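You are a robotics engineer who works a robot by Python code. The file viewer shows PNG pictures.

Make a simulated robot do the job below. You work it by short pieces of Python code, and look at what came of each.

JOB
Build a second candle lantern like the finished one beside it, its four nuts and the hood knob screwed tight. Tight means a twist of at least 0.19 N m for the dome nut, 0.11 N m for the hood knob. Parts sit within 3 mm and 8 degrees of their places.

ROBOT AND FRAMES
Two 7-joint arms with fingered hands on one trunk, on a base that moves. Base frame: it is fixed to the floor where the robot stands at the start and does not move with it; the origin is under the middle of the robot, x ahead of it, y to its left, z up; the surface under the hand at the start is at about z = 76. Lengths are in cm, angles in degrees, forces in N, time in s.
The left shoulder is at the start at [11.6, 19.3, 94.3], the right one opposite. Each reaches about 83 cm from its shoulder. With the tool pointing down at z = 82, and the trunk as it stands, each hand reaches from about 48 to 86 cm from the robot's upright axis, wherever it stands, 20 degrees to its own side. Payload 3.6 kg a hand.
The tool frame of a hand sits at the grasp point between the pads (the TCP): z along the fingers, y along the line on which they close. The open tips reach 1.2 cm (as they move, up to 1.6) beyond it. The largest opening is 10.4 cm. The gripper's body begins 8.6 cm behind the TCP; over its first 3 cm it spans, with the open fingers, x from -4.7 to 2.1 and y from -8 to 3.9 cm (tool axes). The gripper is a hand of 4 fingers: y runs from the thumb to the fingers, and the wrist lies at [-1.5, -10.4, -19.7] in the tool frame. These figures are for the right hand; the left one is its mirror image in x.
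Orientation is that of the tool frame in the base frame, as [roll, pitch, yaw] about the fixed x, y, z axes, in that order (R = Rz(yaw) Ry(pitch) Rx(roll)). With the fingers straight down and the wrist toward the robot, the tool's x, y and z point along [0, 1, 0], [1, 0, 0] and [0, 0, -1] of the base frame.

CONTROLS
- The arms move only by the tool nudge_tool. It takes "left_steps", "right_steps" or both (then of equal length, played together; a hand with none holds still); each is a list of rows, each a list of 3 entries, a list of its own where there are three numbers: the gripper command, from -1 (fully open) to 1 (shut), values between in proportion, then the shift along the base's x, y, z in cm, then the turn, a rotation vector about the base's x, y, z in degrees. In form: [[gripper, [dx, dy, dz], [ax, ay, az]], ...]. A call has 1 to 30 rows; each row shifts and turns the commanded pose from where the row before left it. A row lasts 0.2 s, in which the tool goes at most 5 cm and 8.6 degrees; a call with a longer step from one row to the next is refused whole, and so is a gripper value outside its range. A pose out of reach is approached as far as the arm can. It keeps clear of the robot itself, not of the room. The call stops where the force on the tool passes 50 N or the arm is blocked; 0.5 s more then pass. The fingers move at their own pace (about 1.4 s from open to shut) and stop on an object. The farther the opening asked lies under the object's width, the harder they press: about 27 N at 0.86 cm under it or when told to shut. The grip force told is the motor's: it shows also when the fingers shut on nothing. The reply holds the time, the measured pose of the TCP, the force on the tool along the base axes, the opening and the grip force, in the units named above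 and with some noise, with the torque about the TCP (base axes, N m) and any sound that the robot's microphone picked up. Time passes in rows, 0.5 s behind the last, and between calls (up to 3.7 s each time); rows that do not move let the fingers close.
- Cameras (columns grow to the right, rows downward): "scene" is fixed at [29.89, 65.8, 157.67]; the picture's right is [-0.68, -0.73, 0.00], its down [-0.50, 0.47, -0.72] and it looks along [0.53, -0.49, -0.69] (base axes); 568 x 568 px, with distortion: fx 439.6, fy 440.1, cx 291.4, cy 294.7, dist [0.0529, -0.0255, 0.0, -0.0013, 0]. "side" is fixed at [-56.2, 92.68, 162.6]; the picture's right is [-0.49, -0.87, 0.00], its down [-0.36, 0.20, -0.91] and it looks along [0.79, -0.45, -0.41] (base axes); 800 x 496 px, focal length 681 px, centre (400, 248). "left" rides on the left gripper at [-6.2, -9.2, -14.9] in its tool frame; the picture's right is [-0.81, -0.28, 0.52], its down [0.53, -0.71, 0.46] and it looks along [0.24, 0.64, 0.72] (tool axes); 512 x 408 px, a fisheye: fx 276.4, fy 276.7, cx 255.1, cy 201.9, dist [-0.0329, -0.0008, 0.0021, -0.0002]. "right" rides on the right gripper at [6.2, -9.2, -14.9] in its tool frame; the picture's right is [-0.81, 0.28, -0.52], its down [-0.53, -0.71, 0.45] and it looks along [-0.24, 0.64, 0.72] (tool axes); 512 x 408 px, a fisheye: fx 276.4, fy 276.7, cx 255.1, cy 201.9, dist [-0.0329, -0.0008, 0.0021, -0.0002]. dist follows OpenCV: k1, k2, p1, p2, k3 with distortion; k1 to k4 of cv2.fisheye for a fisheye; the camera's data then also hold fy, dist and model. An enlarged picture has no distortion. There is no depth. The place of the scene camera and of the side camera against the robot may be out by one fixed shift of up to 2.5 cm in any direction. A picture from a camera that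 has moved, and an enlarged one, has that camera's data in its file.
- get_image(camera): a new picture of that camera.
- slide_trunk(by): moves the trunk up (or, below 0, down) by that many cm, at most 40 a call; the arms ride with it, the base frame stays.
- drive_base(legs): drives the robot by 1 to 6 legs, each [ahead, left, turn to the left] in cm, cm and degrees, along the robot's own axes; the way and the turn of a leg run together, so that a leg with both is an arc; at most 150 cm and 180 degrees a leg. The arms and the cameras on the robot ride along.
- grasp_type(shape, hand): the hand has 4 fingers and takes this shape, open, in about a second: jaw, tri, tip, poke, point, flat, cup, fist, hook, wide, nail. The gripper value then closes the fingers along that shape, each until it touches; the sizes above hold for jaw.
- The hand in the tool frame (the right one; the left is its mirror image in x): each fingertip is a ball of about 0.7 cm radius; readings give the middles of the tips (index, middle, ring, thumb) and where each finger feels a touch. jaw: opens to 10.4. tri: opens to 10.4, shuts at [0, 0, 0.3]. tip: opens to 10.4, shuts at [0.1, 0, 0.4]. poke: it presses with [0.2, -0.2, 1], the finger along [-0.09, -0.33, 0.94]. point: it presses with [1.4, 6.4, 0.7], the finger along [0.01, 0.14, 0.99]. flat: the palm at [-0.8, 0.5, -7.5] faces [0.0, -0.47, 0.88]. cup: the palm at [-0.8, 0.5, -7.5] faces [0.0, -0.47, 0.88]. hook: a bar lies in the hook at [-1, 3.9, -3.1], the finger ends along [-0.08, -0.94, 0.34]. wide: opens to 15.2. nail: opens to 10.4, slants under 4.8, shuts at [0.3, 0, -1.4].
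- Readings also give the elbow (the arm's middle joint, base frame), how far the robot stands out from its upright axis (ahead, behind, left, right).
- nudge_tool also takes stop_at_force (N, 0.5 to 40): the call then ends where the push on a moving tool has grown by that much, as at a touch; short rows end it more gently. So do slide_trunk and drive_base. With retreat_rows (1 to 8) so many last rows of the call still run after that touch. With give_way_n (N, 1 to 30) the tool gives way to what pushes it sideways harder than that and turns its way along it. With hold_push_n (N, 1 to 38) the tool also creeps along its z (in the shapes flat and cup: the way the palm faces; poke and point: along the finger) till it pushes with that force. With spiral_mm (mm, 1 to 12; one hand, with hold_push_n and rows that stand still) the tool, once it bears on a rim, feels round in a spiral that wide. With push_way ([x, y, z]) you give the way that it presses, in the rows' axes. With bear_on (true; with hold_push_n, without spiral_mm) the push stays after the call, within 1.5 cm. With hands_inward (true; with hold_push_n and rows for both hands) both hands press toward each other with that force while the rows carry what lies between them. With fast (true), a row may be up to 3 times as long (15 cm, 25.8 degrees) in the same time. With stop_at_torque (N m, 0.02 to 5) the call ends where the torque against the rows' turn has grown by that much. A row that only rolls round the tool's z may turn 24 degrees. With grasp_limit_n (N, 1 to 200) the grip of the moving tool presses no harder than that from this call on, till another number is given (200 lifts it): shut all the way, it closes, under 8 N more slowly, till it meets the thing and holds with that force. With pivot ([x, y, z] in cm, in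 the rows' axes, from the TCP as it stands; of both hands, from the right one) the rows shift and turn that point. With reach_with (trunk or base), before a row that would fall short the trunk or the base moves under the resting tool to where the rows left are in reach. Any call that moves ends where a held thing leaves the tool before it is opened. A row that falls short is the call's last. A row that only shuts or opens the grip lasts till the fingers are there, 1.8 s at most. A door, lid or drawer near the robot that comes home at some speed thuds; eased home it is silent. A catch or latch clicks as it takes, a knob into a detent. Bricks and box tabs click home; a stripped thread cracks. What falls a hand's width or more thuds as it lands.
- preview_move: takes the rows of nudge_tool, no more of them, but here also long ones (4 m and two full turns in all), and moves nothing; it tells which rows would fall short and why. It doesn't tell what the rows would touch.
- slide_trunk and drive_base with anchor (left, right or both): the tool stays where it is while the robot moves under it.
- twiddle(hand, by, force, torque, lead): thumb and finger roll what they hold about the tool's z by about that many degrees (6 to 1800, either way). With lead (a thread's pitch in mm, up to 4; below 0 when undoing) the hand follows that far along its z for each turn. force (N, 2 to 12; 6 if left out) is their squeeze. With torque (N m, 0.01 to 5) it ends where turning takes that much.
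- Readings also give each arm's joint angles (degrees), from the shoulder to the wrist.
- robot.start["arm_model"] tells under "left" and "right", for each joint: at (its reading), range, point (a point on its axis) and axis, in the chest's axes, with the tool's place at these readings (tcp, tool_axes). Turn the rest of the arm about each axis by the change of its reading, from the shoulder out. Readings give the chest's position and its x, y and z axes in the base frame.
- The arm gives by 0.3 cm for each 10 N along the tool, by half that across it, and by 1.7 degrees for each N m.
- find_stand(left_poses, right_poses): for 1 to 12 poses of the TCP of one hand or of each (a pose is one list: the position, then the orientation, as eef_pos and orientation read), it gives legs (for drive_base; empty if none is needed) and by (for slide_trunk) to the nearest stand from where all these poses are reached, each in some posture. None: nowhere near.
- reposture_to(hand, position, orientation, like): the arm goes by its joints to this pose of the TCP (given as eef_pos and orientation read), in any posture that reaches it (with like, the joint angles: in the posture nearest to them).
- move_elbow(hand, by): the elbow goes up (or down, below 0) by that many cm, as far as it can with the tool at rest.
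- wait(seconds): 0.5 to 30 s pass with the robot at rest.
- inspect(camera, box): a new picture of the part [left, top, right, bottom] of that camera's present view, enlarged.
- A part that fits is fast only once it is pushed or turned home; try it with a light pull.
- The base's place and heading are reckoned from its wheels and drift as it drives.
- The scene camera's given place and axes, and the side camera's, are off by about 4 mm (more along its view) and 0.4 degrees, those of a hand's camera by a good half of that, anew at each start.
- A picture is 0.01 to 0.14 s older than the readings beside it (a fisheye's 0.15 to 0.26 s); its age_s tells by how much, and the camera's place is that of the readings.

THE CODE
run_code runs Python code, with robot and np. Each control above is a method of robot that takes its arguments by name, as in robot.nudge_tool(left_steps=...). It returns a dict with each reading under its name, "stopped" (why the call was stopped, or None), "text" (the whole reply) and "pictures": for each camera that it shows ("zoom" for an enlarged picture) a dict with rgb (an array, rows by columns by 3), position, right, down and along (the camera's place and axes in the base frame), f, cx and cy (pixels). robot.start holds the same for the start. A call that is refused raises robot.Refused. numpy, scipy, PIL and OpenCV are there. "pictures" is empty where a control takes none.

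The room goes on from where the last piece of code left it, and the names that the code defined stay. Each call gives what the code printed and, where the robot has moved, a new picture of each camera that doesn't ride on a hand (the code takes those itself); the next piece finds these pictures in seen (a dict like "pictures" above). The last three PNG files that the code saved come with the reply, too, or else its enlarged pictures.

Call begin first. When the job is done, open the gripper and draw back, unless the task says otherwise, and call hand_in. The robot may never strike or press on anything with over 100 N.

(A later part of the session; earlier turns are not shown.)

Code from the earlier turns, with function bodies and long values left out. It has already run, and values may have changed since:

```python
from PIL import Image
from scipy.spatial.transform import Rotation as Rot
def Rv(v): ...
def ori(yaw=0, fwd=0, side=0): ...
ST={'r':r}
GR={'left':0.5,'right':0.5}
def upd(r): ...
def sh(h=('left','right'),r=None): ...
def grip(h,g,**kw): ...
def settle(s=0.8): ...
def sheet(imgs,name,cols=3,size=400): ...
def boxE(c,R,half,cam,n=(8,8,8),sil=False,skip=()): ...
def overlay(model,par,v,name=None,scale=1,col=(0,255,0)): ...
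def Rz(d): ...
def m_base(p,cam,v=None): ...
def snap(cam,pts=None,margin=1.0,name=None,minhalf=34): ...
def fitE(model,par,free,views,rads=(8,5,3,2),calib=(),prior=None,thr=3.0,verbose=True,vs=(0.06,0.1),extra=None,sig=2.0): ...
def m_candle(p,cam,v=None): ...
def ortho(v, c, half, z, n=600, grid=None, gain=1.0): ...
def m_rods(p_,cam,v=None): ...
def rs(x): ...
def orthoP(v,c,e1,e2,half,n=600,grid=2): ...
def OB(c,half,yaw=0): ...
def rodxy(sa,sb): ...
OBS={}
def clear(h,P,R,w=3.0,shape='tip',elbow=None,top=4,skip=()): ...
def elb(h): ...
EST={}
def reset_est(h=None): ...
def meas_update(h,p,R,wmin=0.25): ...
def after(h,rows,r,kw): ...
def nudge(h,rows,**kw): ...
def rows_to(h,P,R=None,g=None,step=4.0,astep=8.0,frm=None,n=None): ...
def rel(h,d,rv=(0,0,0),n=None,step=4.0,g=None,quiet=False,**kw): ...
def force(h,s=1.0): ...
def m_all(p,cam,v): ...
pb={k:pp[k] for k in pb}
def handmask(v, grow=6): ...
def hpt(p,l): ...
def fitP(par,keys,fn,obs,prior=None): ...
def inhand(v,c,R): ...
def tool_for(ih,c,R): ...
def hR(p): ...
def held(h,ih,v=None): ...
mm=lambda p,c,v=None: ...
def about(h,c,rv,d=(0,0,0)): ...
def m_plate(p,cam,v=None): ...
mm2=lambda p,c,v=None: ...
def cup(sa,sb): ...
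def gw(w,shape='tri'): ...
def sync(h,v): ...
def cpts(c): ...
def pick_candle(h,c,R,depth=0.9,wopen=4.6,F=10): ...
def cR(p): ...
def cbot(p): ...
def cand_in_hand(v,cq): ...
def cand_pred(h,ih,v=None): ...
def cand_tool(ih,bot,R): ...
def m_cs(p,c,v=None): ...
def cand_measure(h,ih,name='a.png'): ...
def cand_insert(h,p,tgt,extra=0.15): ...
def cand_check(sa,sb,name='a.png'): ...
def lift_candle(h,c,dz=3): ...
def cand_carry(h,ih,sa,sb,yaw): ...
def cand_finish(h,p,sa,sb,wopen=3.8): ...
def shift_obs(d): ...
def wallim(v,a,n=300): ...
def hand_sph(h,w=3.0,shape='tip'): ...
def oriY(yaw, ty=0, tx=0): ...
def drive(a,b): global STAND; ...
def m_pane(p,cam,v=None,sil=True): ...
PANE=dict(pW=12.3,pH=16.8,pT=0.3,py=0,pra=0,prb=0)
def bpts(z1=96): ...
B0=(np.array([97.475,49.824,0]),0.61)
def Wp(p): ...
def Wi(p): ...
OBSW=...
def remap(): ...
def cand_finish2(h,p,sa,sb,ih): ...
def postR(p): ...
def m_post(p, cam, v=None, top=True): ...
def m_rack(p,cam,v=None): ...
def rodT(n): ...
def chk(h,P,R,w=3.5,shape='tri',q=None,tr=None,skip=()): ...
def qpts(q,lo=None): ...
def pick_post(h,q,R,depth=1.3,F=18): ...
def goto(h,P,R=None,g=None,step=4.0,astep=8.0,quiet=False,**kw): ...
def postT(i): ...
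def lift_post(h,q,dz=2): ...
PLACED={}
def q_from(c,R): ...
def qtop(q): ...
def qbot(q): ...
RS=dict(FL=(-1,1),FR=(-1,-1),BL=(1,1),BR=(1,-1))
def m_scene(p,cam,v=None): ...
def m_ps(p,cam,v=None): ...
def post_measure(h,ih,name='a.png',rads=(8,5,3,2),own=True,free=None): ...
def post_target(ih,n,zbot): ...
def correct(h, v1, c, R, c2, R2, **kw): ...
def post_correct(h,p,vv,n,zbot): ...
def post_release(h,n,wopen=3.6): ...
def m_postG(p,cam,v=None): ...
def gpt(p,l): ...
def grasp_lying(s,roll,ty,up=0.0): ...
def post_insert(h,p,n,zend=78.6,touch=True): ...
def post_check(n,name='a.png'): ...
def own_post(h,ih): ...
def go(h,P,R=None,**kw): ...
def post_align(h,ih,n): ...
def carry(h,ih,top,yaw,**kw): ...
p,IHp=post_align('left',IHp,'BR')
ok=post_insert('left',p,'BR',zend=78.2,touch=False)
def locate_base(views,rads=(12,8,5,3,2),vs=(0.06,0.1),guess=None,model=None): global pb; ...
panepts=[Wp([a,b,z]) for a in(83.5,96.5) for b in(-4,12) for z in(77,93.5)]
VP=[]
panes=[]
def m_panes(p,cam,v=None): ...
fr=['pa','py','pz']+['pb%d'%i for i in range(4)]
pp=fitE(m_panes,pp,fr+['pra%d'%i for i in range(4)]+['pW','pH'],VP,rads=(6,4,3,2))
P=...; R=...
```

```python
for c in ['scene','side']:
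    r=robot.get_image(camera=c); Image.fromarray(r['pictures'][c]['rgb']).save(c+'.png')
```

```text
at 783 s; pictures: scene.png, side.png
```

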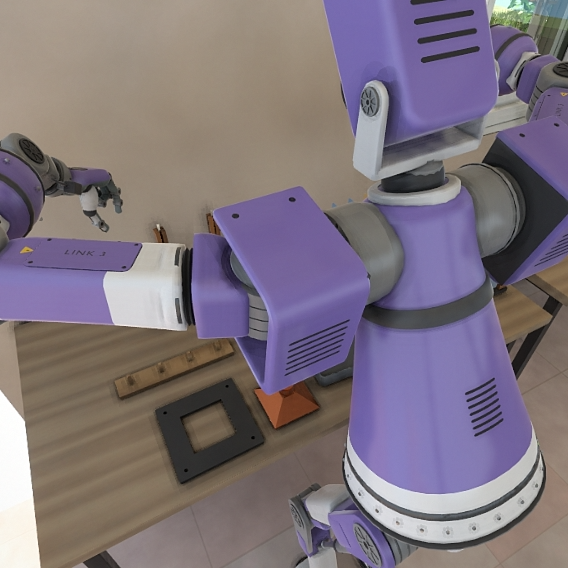

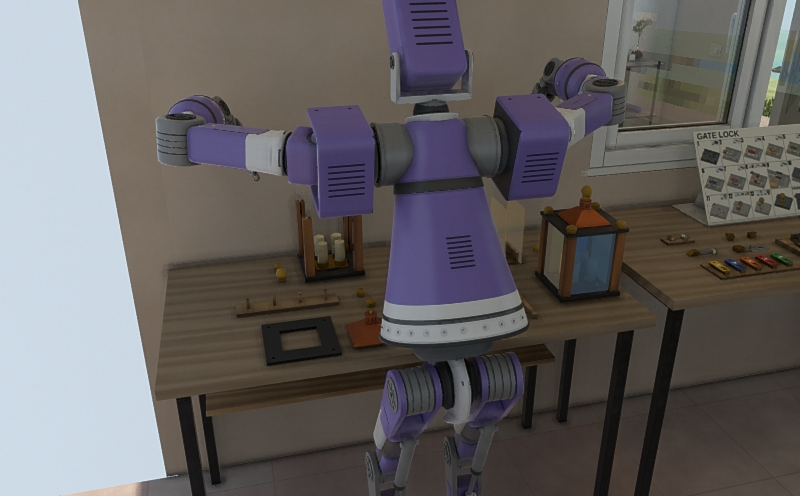

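```python
sh('right'); sh('left')
v=snap('right',name='r_full.png')
v2=snap('left',name='l_full.png')
print(VP[0].keys(), len(VP))
```

```text
right t=783 stop None T [ 95.95  -6.04 109.95] rv [ 0. -0. 35.] F [ 0.  -0.5 -0.5] M [0.   0.02 0.03] w 4.03 f 0.1 j [ 124   64 -104   64  119  -63  -41]
left t=783 stop None T [ 94.98  66.05 106.87] rv [ -5.7  -7.7 -44.4] F [ 0.2 -0.7 -0.1] M [ 0.01 -0.05  0.  ] w 3.84 f 0.1 j [ 119   68 -103   86  122  -47  -38]
dict_keys(['rgb', 'cam', 't', 'R', 'f', 'fy', 'cx', 'cy', 'dist', 'model', 'tcp', 'rd', 'full', 'fused', 'd', 'g']) 2
at 783 s; pictures: r_full.png, l_full.png
```

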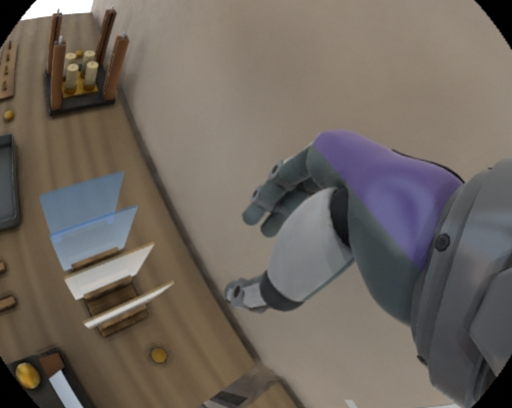

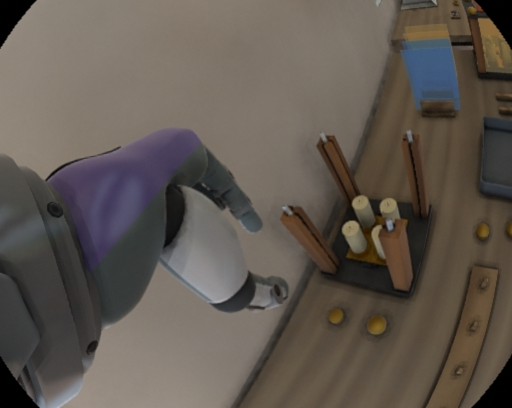

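```python
pts=[[84,11.5,76],[96,11.5,76],[84,11.5,93.3],[96,11.5,93.3]]
vl=snap('left',pts,1.0,name='pl.png')
pts=[[84,11.5,76],[96,11.5,76],[84,11.5,93.3],[96,11.5,93.3],[84,-4.4,93.3],[96,-4.4,93.3],[84,-4.4,76]]
vr=snap('right',pts,1.0,name='pr.png')
print(vl['rgb'].shape, vr['rgb'].shape)
```

```text
(512, 512, 3) (512, 512, 3)
at 783 s; pictures: pl.png, pr.png
```

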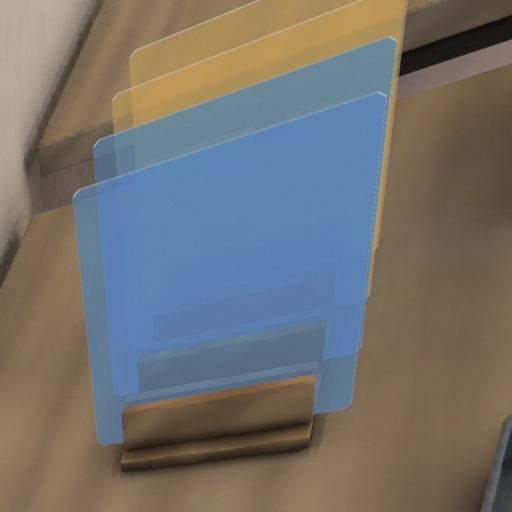

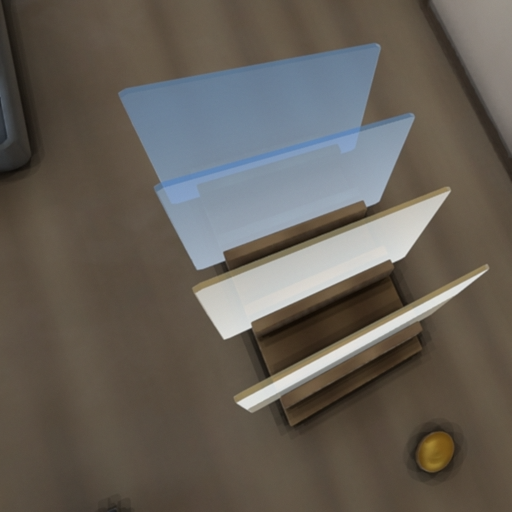

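```python
def paneR(p): return Rz(p['py'])@Rv([p['pra'],p['prb'],0])
def pane_pt(p,l):
    return (np.array([p['pa'],p['pb'],p['pz']])+paneR(p)@np.array([l[0]*p['pW']/2,0,-l[1]*p['pH']]))[None]
p0=dict(pW=12.1,pH=16.6,pT=0.3,py=0,pra=0,prb=0,pz=93.2,pa=90,pb=11.4)
obs=[(vl,(1,0),73.5,190),(vl,(-1,0),387,90),(vl,(1,1),97,446.5),(vl,(-1,1),353,408.5),(vr,(-1,0),118,92),(vr,(1,0),382,44),(vr,(-1,1),171.5,205),(vr,(1,1),355,151)]
p0=fitP(p0,['pW','pH','py','pra','pz','pa','pb'],pane_pt,obs)
def m_pane2(p,cam,v=None):
    R=paneR(p); top=np.array([p['pa'],p['pb'],p['pz']]); c=top-R[:,2]*p['pH']/2
    out=boxE(c,R,[p['pW']/2,p['pT']/2,p['pH']/2],cam,(24,0,20),sil=True)
    res=[]
    for P,Tn,vis in out:
        l=(P-c)@R; vis=np.array(vis)&np.ones(len(P),bool)
        corner=(np.abs(l[:,0])>p['pW']/2-0.5)&(np.abs(l[:,2])>p['pH']/2-0.5)
        vis=vis&~corner
        if p.get('rack'): vis=vis&~((l[:,2]<-p['pH']/2+0.1)&(np.abs(l[:,0])<5.1))
        res.append((P,Tn,vis))
    return res
p0['rack']=1
p0=fitE(m_pane2,p0,['pW','pH','py','pra','prb','pz','pa','pb'],[vl,vr],rads=(4,3,2),thr=2)
sheet([overlay(m_pane2,p0,x,scale=2) for x in (vl,vr)],'o.png',2,800)
```

```text
{'pW': 12.18, 'pH': 16.97, 'py': -1.21, 'pra': -0.22, 'pz': 93.49, 'pa': 90.05, 'pb': 11.37} 2.1
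pW=12.214(0.03) pH=16.692(0.14) py=-0.524(0.39) pra=0.398(0.41) prb=-0.041(0.17) pz=93.471(0.11) pa=90.038(0.08) pb=11.473(0.09) | n,med [(66, 0.12), (66, 0.1)]
at 783 s; pictures: o.png
```

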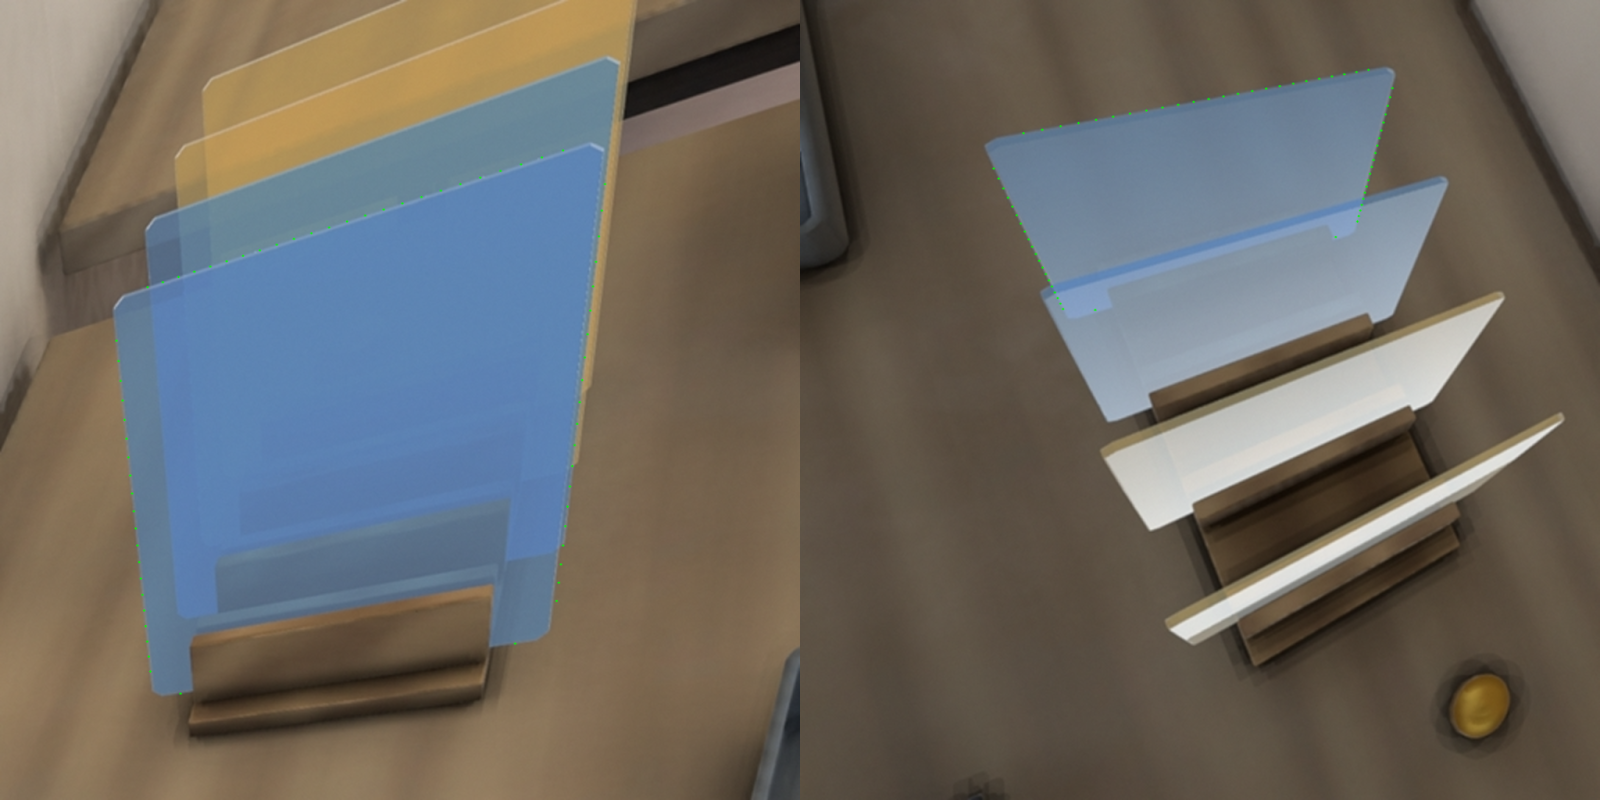

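```python
upd(robot.grasp_type(shape='tip',hand='right')); GR['right']=-1
P=np.array([90.04,11.47,98.5]); R=oriY(90,0)
print(chk('right',P,R,3,'tip'), chk('right',[90.04,11.47,92.2],R,3,'tip'))
print(elb('right'))
for f in np.linspace(0,1,5):
    P_=EST['right'][0]*(1-f)+np.array([90.04,11.47,108])*f
    print(chk('right',P_,ori(35+55*f),3,'tip'))
```

```text
(0.01, [109, 54, -101, 77, 129, -67, -79], [(4.1, 'panes', 23), (12.3, 'modeltop', 37), (12.6, 'wall', 6)]) (0.0, [102, 51, -102, 73, 130, -62, -85], [(-2.2, 'panes', 23), (9.1, 'modeltop', 37), (12.2, 'modelhood', 36)])
[ 59.54  -9.94 128.21]
(0.0, [125, 64, -104, 65, 119, -63, -40], [(7.8, 'wall', 12), (15.6, 'panes', 24), (16.9, 'modeltop', 36)])
(0.0, [123, 63, -102, 69, 123, -66, -49], [(9.2, 'wall', 12), (15.0, 'panes', 24), (16.7, 'modeltop', 36)])
(0.01, [122, 62, -101, 73, 126, -69, -57], [(10.9, 'wall', 12), (14.5, 'panes', 24), (16.7, 'modeltop', 36)])
(0.0, [120, 59, -99, 76, 128, -73, -65], [(12.8, 'wall', 11), (14.0, 'panes', 24), (17.2, 'modeltop', 37)])
(0.0, [119, 55, -99, 78, 130, -77, -72], [(12.6, 'wall', 6), (13.6, 'panes', 23), (16.4, 'modeltop', 39)])
at 784 s; pictures: scene, side
```

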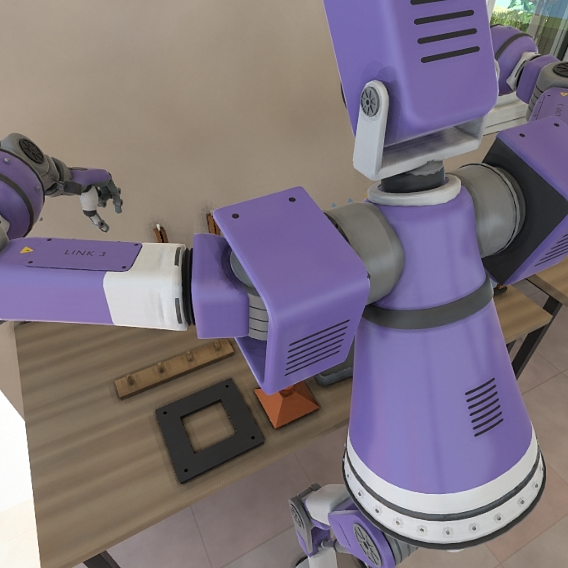

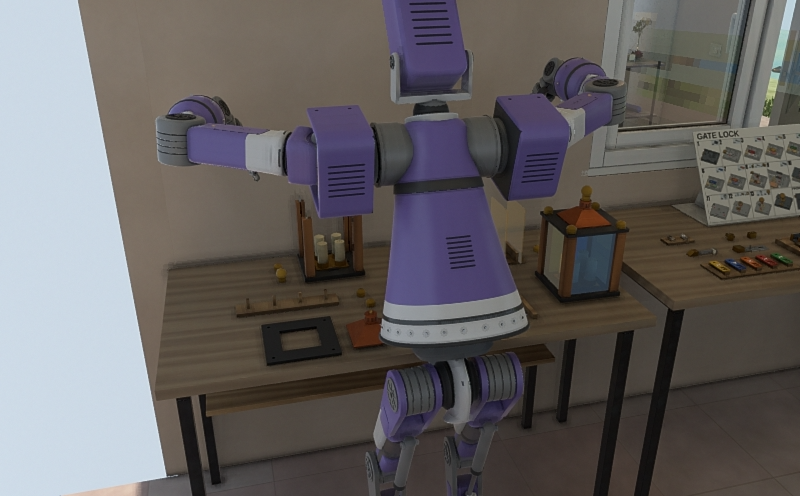

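```python
go('right',[90.04,11.47,108],oriY(90,0),g=gw(2.6))
go('right',[90.04,11.47,96.5],oriY(90,0)); settle(); sh('right')
print(ST['r']['text'])
def pane_corners(p): return np.vstack([pane_pt(p,l) for l in [(1,0),(-1,0),(1,1),(-1,1)]])
vr=handmask(snap('right',pane_corners(p0),1.0)); vl=snap('left',pane_corners(p0),1.0)
p0=fitE(m_pane2,p0,['pW','pH','py','pra','prb','pz','pa','pb'],[vl,vr],rads=(8,5,3,2),thr=2)
sheet([overlay(m_pane2,p0,x,scale=2) for x in (vl,vr)],'o.png',2,800)
```

```text
right t=790 stop None T [90.01 11.49 96.6 ] rv [-0.2  0.1 90.1] F [ 0.2 -0.6 -0.3] M [ 0.03 -0.01  0.02] w 2.76 f 0.1 j [ 105   53 -100   75  129  -66  -81]
time_s: 790.0
left_eef_pos: [108.49, 40.18, 106.87]
left_orientation: [170.9, 2.3, 30.8]
left_contact_force: [0.2, 0.3, 0.1]
left_mean force: [0.16, 0.1, 0.31]
left_moment: [0.01, 0.0, 0.04]
left_gripper_width: 3.84
left_finger_force: 0.0
left_shape: tip
left_fingertips: [[0.0, 2.61, 0.43], [0.88, -0.41, -4.68], [2.55, -0.66, -5.59], [-0.01, -2.67, 0.27]]
left_joint angles: [118.5, 67.2, -103.4, 85.2, 122.7, -46.8, -38.4]
left_elbow: [77.67, 65.59, 126.84]
right_eef_pos: [90.02, -11.41, 96.6]
right_orientation: [-179.8, 0.1, 165.6]
right_contact_force: [0.0, -0.6, -0.3]
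right_mean force: [0.08, -0.13, -0.03]
right_moment: [0.03, -0.02, 0.02]
right_gripper_width: 2.76
right_finger_force: 0.1
right_shape: tip
right_fingertips: [[0.16, 2.07, 0.37], [-0.86, -0.39, -4.63], [-2.52, -0.69, -5.52], [-0.01, -2.12, 0.36]]
right_joint angles: [105.1, 53.1, -100.3, 74.8, 128.8, -66.2, -81.4]
right_elbow: [60.55, -22.27, 123.14]
trunk travel left (down, up): [-47.7, 5.9]
robot x, y, heading: [46.98, 24.93, -15.0]
stands out: [60.4, 26.0, 54.2, 49.1]
chest position: [49.62, 24.7, 125.87]
chest axes: [[0.9116, -0.2433, -0.3313], [0.2579, 0.9662, 0.0], [0.3201, -0.0854, 0.9435]]
pW=12.231(0.03) pH=16.774(0.12) py=-0.551(0.33) pra=-0.032(0.25) prb=-0.116(0.15) pz=93.526(0.11) pa=90.104(0.07) pb=11.483(0.08) | n,med [(66, 0.06), (51, 0.08)]
at 790 s; pictures: scene, side, o.png
```

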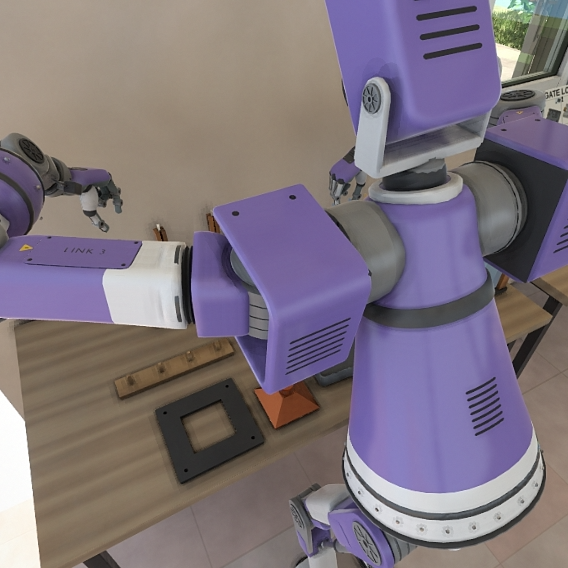

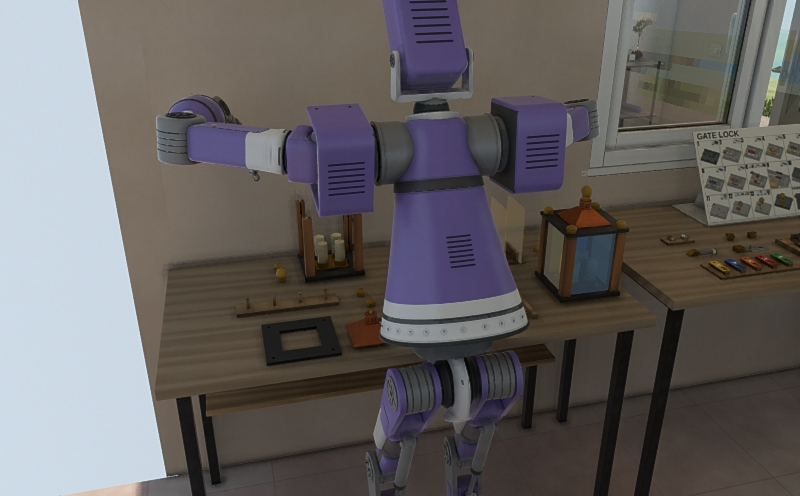

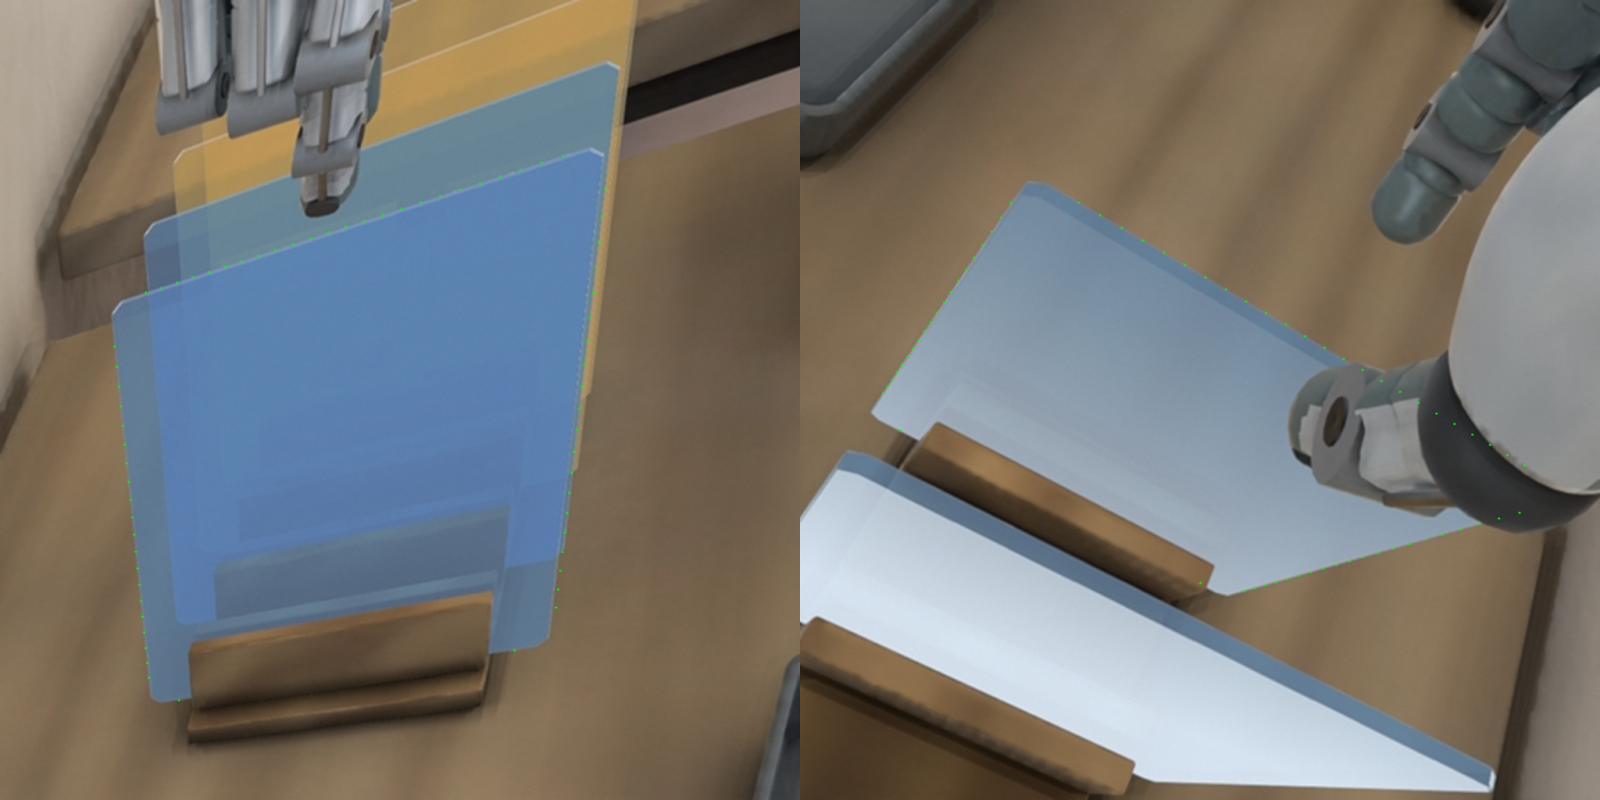

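```python
go('right',[90.18,11.48,96],oriY(85,0))
go('right',[90.18,11.48,92.3],oriY(85,0),step=1,stop_at_force=4)
print(force('right'))
grip('right',gw(1.0)); r=grip('right',1,grasp_limit_n=14); settle(); sh('right'); print(ST['r']['right_fingertips'])
print(force('right'))
vr=handmask(snap('right',pane_corners(p0),1.0)); vl=snap('left',pane_corners(p0),1.0)
p1=fitE(m_pane2,p0,['py','pra','prb','pz','pa','pb'],[vl,vr],rads=(8,5,3,2),thr=2)
sheet([overlay(m_pane2,p1,x,scale=2) for x in (vl,vr)],'o.png',2,800)
```

```text
(array([-0.14, -0.24,  0.4 ]), array([ 0.03, -0.  ,  0.01]))
right t=797 stop None T [90.08 11.42 92.32] rv [-0.2  0.1 85. ] F [-0.2 -0.3  0.2] M [ 0.02 -0.01  0.  ] w 0.02 f 14.1 j [ 100   53 -100   74  127  -60  -80]
[[0.25, 0.73, 0.49], [-0.88, -0.31, -5.74], [-2.46, -0.5, -6.58], [-0.07, -0.55, 0.25]]
(array([ 0.44, -0.51,  1.  ]), array([ 0.04,  0.01, -0.01]))
py=0.082(0.40) pra=-0.781(0.29) prb=-0.113(0.16) pz=93.479(0.10) pa=90.111(0.06) pb=11.634(0.09) | n,med [(64, 0.11), (41, 0.08)]
at 798 s; pictures: scene, side, o.png
```

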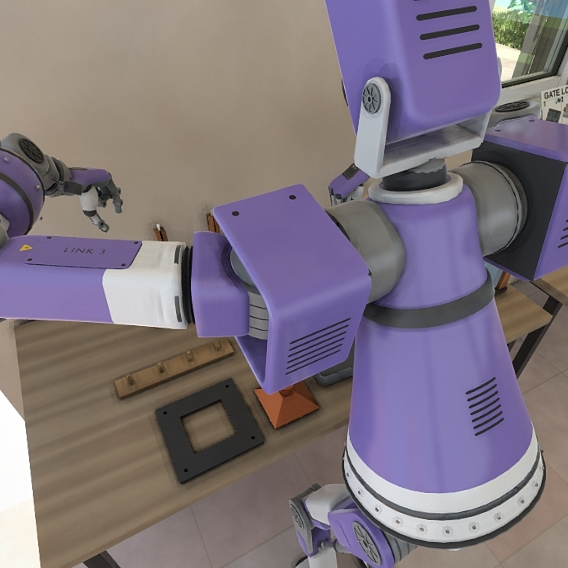

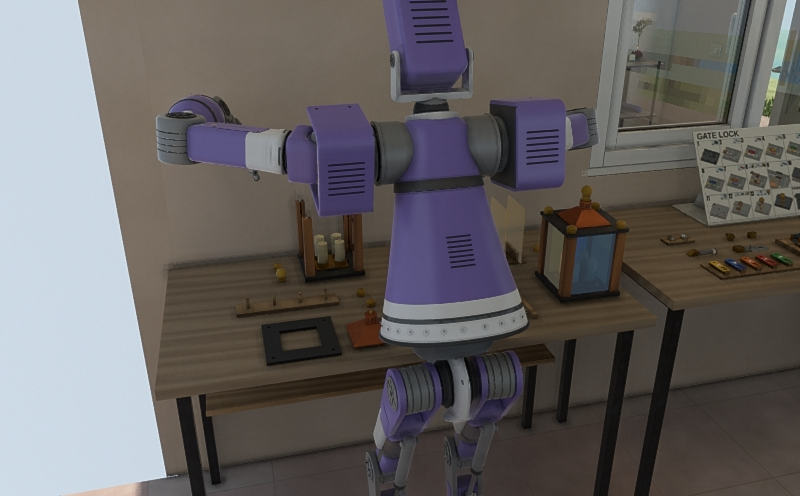

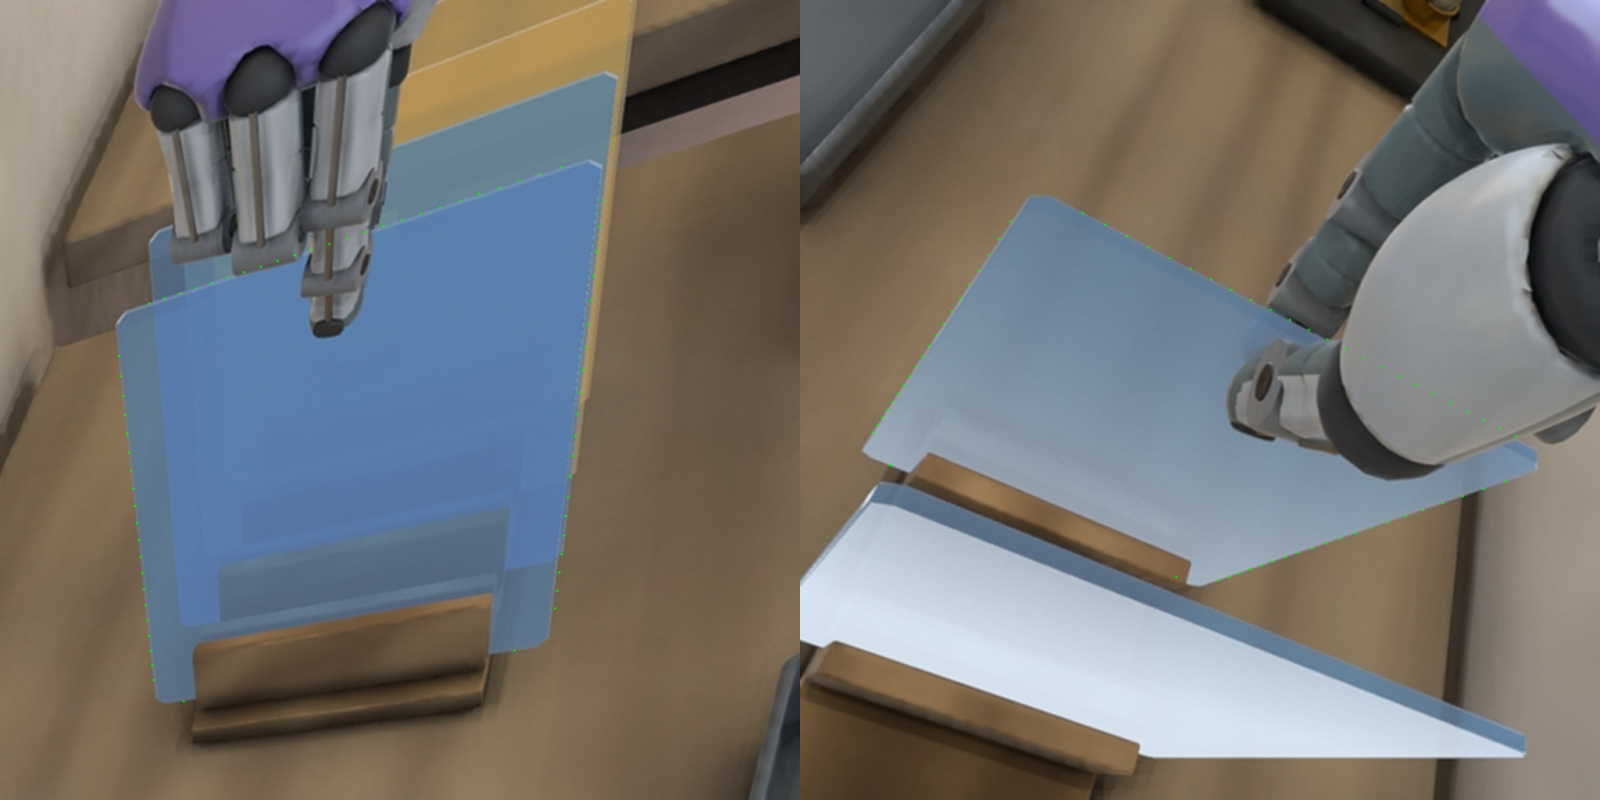

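```python
def see_pane(p,free=('py','pra','prb','pz','pa','pb'),rads=(10,6,3,2),name='o.png',hs=('left','right'),margin=1.5):
    V=[handmask(snap(h,pane_corners(p),margin)) for h in hs]
    p=fitE(m_pane2,p,list(free),V,rads=rads,thr=2)
    if name: sheet([overlay(m_pane2,p,x,scale=2) for x in V],name,2,700)
    return p,V
rel('right',[0,0,1.5],step=0.5,quiet=True); print(force('right'))
p1['pz']+=1.5
p1,V=see_pane(p1,name='o1.png')
rel('right',[0,0,3],step=0.5,quiet=True); print(force('right'))
p1['pz']+=3; p1['rack']=0
p2,V=see_pane(p1,rads=(25,15,10,6,3,2),name='o2.png',margin=3); print(ST['r']['right_fingertips'])
```

```text
(array([ 0.19,  0.87, -1.8 ]), array([ 0.02, -0.  ,  0.  ]))
py=0.163(0.42) pra=-0.438(0.29) prb=0.305(0.17) pz=94.892(0.10) pa=90.113(0.06) pb=11.606(0.09) | n,med [(66, 0.68), (42, 0.15)]
(array([ 0.13, -0.48, -1.5 ]), array([ 0.03, -0.01, -0.02]))
py=0.553(0.33) pra=-2.129(0.17) prb=0.765(0.19) pz=97.870(0.09) pa=90.104(0.07) pb=11.660(0.09) | n,med [(87, 0.4), (65, 0.19)]
[[0.2, 0.64, 0.43], [-0.88, -0.31, -5.74], [-2.55, -0.43, -6.64], [0.13, -0.57, 0.31]]
at 803 s; pictures: scene, side, o1.png, o2.png
```

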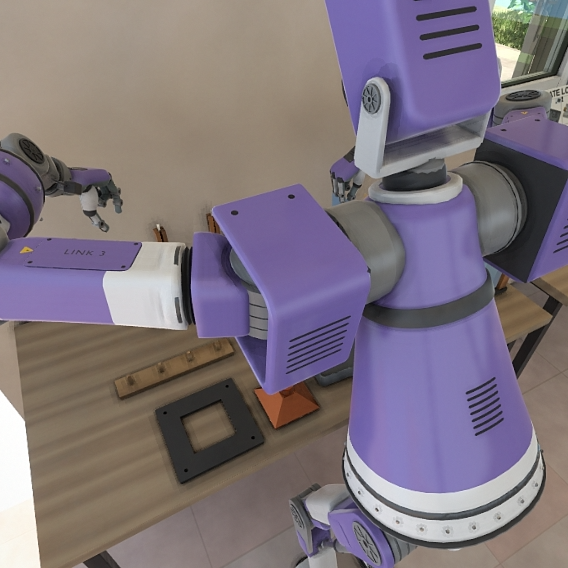

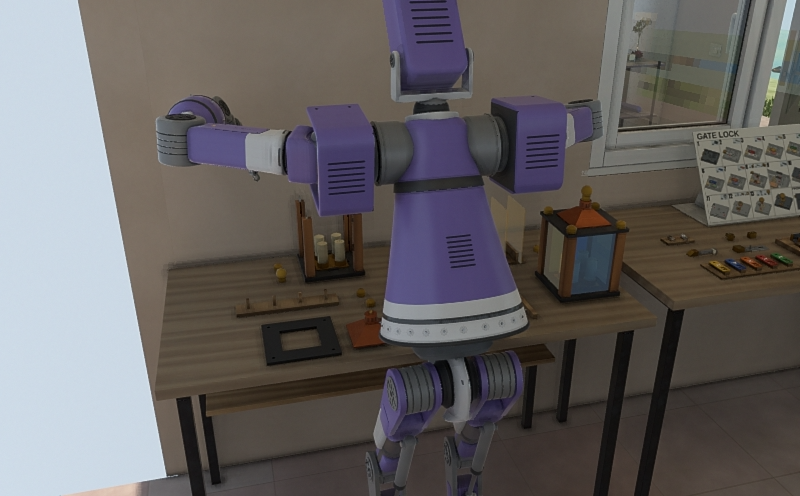

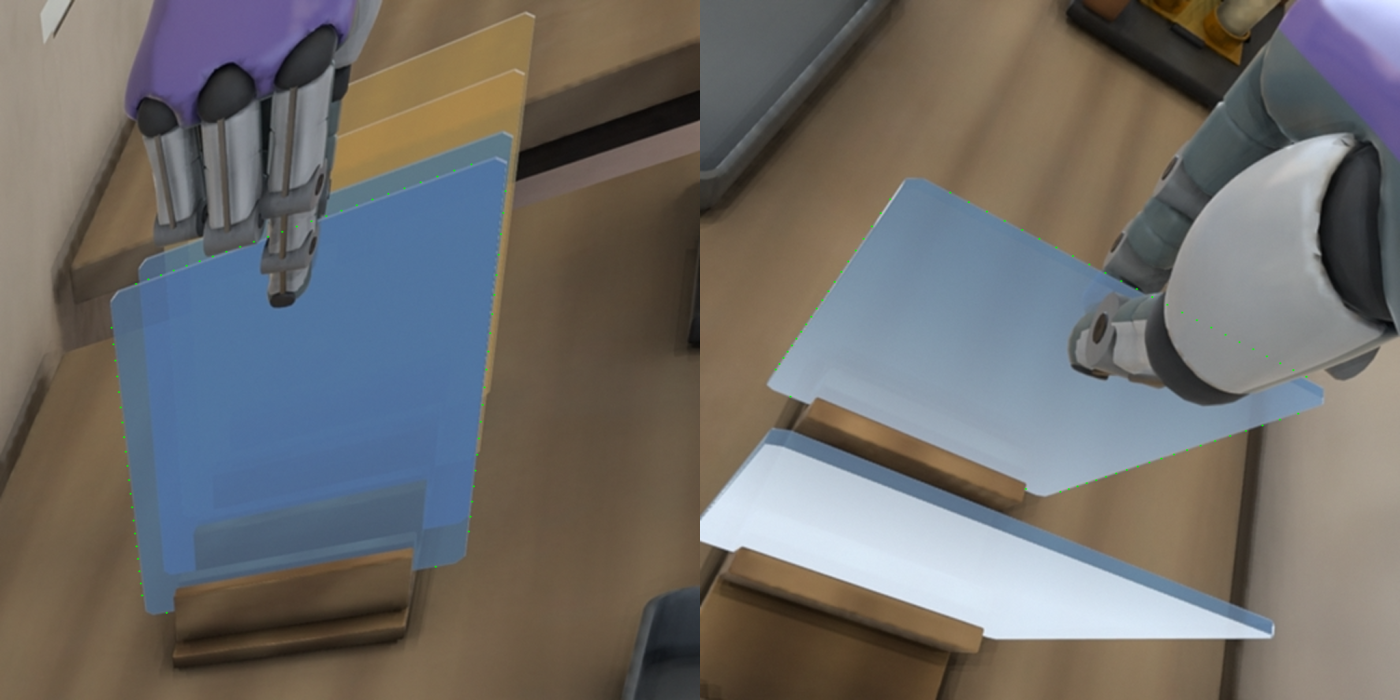

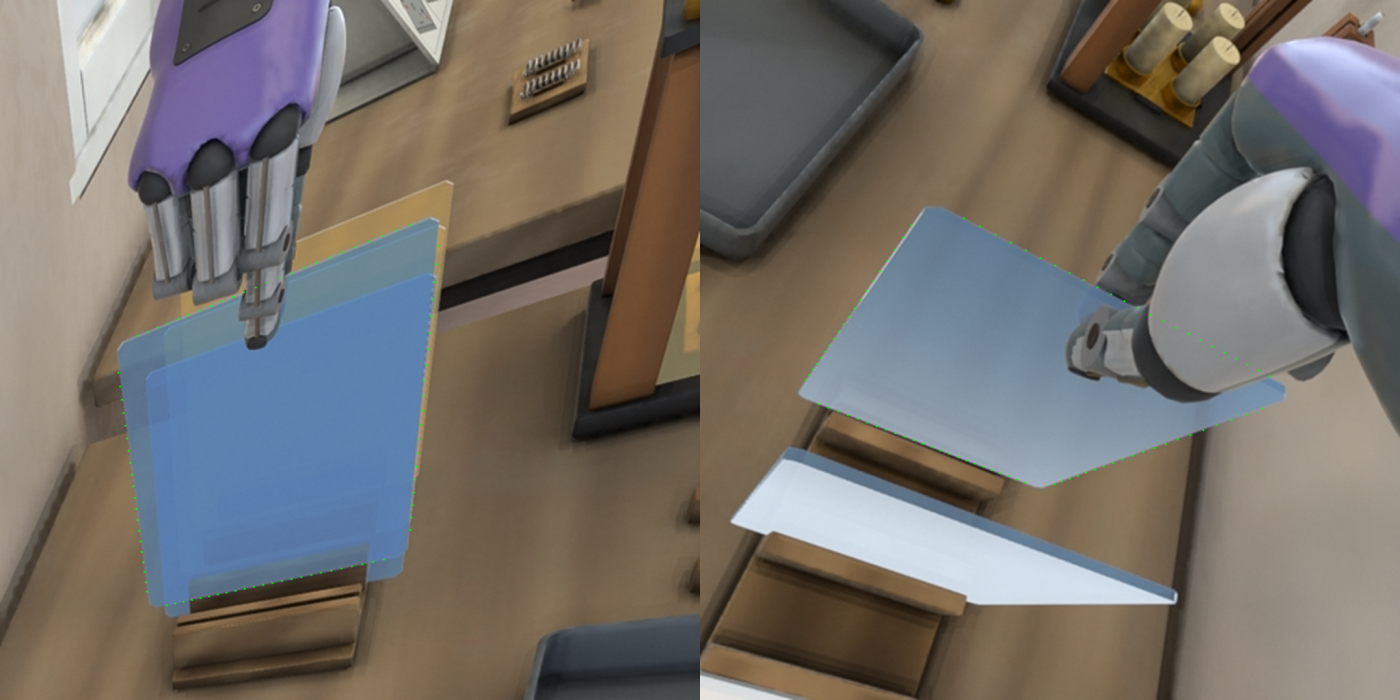

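```python
print(PLACED)
print(robot.start['arm_model']['right']['joints'] if 'joints' in robot.start['arm_model']['right'] else robot.start['arm_model']['right'].keys())
ihp=inhand(V[1],[p2['pa'],p2['pb'],p2['pz']],paneR(p2)); print(ihp[0], np.degrees(Rot.from_matrix(ihp[1]@Rv([180,0,0])).as_rotvec()))
for top,yaw in [([90,15,104],0),([90,22,110],-20),([90,28,114.3],-50),([90,35,114.3],-90),([91,49.1,114.3],-90),([91,49.1,94.3],-90)]:
    P,R=tool_for(ihp,top,Rz(yaw)); print(top,P,chk('right',P,R,0.3,'tip'))
```

```text
{'FL': True, 'FR': True, 'BL': True, 'BR': True}
dict_keys(['at', 'range', 'point', 'axis', 'slides', 'tcp', 'tool_axes'])
[ 0.    0.16 -1.14] [  1.02  -2.91 174.46]
[90, 15, 104] [ 90.    14.88 102.85] (0.0, [113, 55, -98, 85, 127, -64, -66], [(8.7, 'panes', 23), (13.9, 'wall', 6), (14.3, 'modeltop', 39)])
[90, 22, 110] [ 89.96  21.89 108.85] (0.0, [124, 54, -103, 100, 113, -51, -26], [(14.4, 'wall', 12), (17.1, 'panes', 23), (18.4, 'modeltop', 39)])
[90, 28, 114.3] [ 89.91  27.92 113.15] (0.0, [138, 44, -110, 111, 85, -50, 37], [(14.4, 'wall', 12), (20.0, 'rodFR', 24), (23.7, 'rodBR', 24)])
[90, 35, 114.3] [ 89.88  35.   113.15] (0.0, [137, 22, -106, 108, 73, -78, 94], [(15.7, 'wall', 20), (16.9, 'rodFR', 24), (20.9, 'rodBR', 24)])
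[91, 49.1, 114.3] [ 90.88  49.1  113.15] (0.0, [135, -4, -105, 83, 78, -78, 94], [(14.8, 'wall', 20), (16.7, 'rodFL', 24), (16.8, 'rodFR', 24)])
[91, 49.1, 94.3] [90.88 49.1  93.15] (0.01, [102, -4, -103, 80, 44, -80, 99], [(2.3, 'rodFR', 31), (4.6, 'rodFL', 22), (9.5, 'cb', 24)])
at 803 s; pictures: none, as the robot has not moved
```

```python
print(robot.start['arm_model']['right']['range'])
for top,yaw in [([90,15,104],0),([90,22,110],-20),([90,28,114.3],-50),([90,35,114.3],-90),([91,49.1,114.3],-90)]:
    carry('right',ihp,top,yaw,step=1.2,astep=3.0); sh('right')
settle(1.0)
def pane_from(ih,h='right',base=None):
    c,R=held(h,ih); yaw=np.degrees(np.arctan2(R[1,0],R[0,0])); rv=np.degrees(Rot.from_matrix(Rz(-yaw)@R).as_rotvec())
    return dict(base or PANE,pa=c[0],pb=c[1],pz=c[2],py=yaw+rv[2],pra=rv[0],prb=rv[1])
PANE=dict(pW=12.2,pH=16.75,pT=0.3)
p3=pane_from(ihp); print(p3)
snap('left',name='lf.png'); snap('right',name='rf.png')
```

```text
[[-66.0, 170.0], [-23.0, 147.0], [-147.0, 147.0], [2.0, 144.0], [-164.0, 164.0], [-115.0, 115.0], [-172.0, 172.0]]
right t=804 stop None T [ 89.97  14.88 102.85] rv [ 0.8 -1.8 84.2] F [ 0.1 -0.1 -2.6] M [-0.02  0.03  0.02] w 0.02 f 14.2 j [111  55 -98  84 127 -64 -67]
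right t=806 stop None T [ 89.86  22.   108.93] rv [ 0.6 -2.4 64.5] F [ 0.  -0.1 -1. ] M [-0.01 -0.    0.01] w 0.02 f 13.4 j [ 124   54 -105  100  114  -49  -27]
right t=809 stop None T [ 90.04  27.85 113.27] rv [ 0.1 -2.2 34.5] F [ 0.5 -0.2 -1.8] M [-0.   -0.02 -0.01] w 0.02 f 13.8 j [ 139   44 -114  111   86  -47   37]
right t=812 stop None T [ 89.85  35.02 113.18] rv [-0.6 -2.3 -5.6] F [ 0.1  0.7 -1.4] M [-0.01  0.02  0.02] w 0.02 f 14.1 j [ 141   20 -114  108   74  -71   97]
right t=815 stop None T [ 90.84  49.27 113.03] rv [-0.7 -1.9 -5.8] F [-0.2  0.7 -1.7] M [ 0.01  0.   -0.03] w 0.02 f 14.1 j [ 135   -4 -106   83   78  -78   94]
{'pW': 12.2, 'pH': 16.75, 'pT': 0.3, 'pa': np.float64(90.98883574967772), 'pb': np.float64(49.14437273519645), 'pz': np.float64(114.26984455871585), 'py': np.float64(-90.06836742625977), 'pra': np.float64(-0.009733425908902936), 'prb': np.float64(-0.00465063012627308)}
at 816 s; pictures: scene, side, lf.png, rf.png
```

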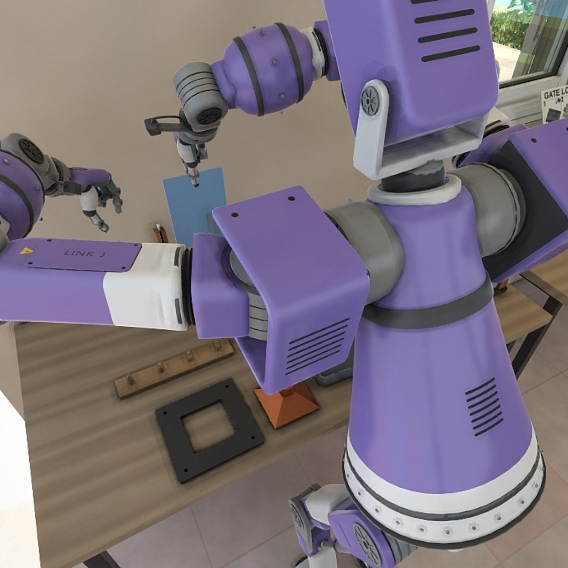

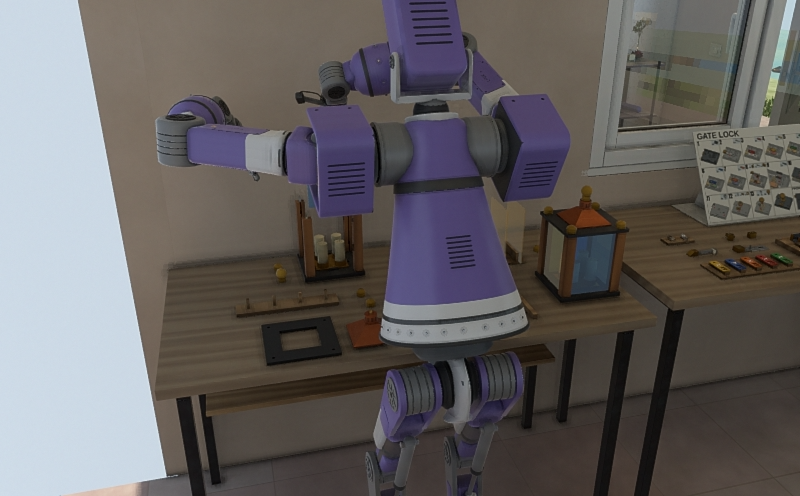

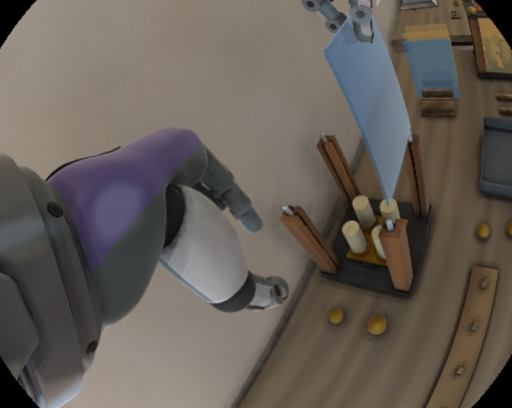

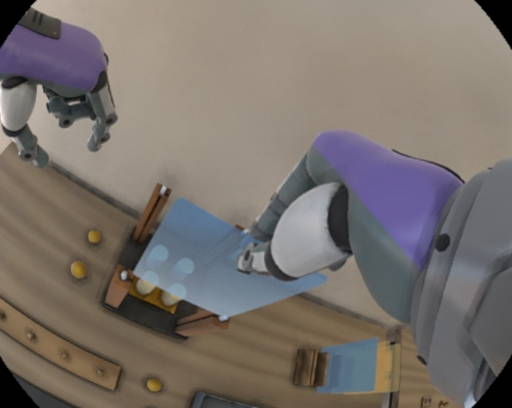

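```python
def m_joint(p,cam,v=None): return m_scene(p,cam,v)+m_pane2(p,cam,v)
def posttops(): return np.array([[*rodxy(sa,sb),94.5] for sa in(-1,1) for sb in (-1,1)])
def see2(p,rads=(12,8,5,3,2),hs=('left','right'),name='o.png',pts=None,margin=1.5,free=('a','b','yaw','py','pra','prb','pz','pa','pb')):
    pts=np.vstack([pane_corners(p),posttops()]) if pts is None else pts
    V=[handmask(snap(h,pts,margin)) for h in hs]
    q=dict(pb); q.update({k:p[k] for k in ('pW','pH','pT','py','pra','prb','pz','pa','pb')})
    q=fitE(m_joint,q,list(free),V,rads=rads,thr=2,prior=dict(a=0.1,b=0.1,yaw=0.2))
    if name: sheet([overlay(m_joint,q,x,scale=2) for x in V],name,2,800)
    return q,V
def report(q,slot):
    c,yaw=slotpose(q,slot); Rs=Rz(yaw)
    for l in [(1,1),(-1,1),(0,0)]:
        d=(pane_pt(q,l)[0]-c)@Rs; print(l,'along %.2f across %.2f z %.2f'%(d[0]-l[0]*q['pW']/2,d[1],d[2]))
def slotpose(q,slot):
    off,yaw={'F':([-1,0],-90),'B':([1,0],-90),'L':([0,1],0),'R':([0,-1],0)}[slot]
    return np.array([q['a'],q['b'],0])+Rz(q['yaw'])@np.array([off[0]*q['s'],off[1]*q['s'],0]),yaw+q['yaw']
q,V=see2(p3,rads=(20,12,8,5,3,2)); report(q,'F')
```

```text
a=97.796(0.05) b=49.124(0.05) yaw=0.209(0.08) py=-92.201(0.16) pra=-0.436(0.12) prb=-0.268(0.20) pz=114.199(0.04) pa=90.929(0.05) pb=49.144(0.05) | n,med [(510, 0.28), (470, 0.33)]
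(1, 1) along 0.02 across -0.45 z 97.48
(-1, 1) along 0.03 across 0.06 z 97.42
(0, 0) along -0.04 across -0.07 z 114.20
at 816 s; pictures: o.png
```

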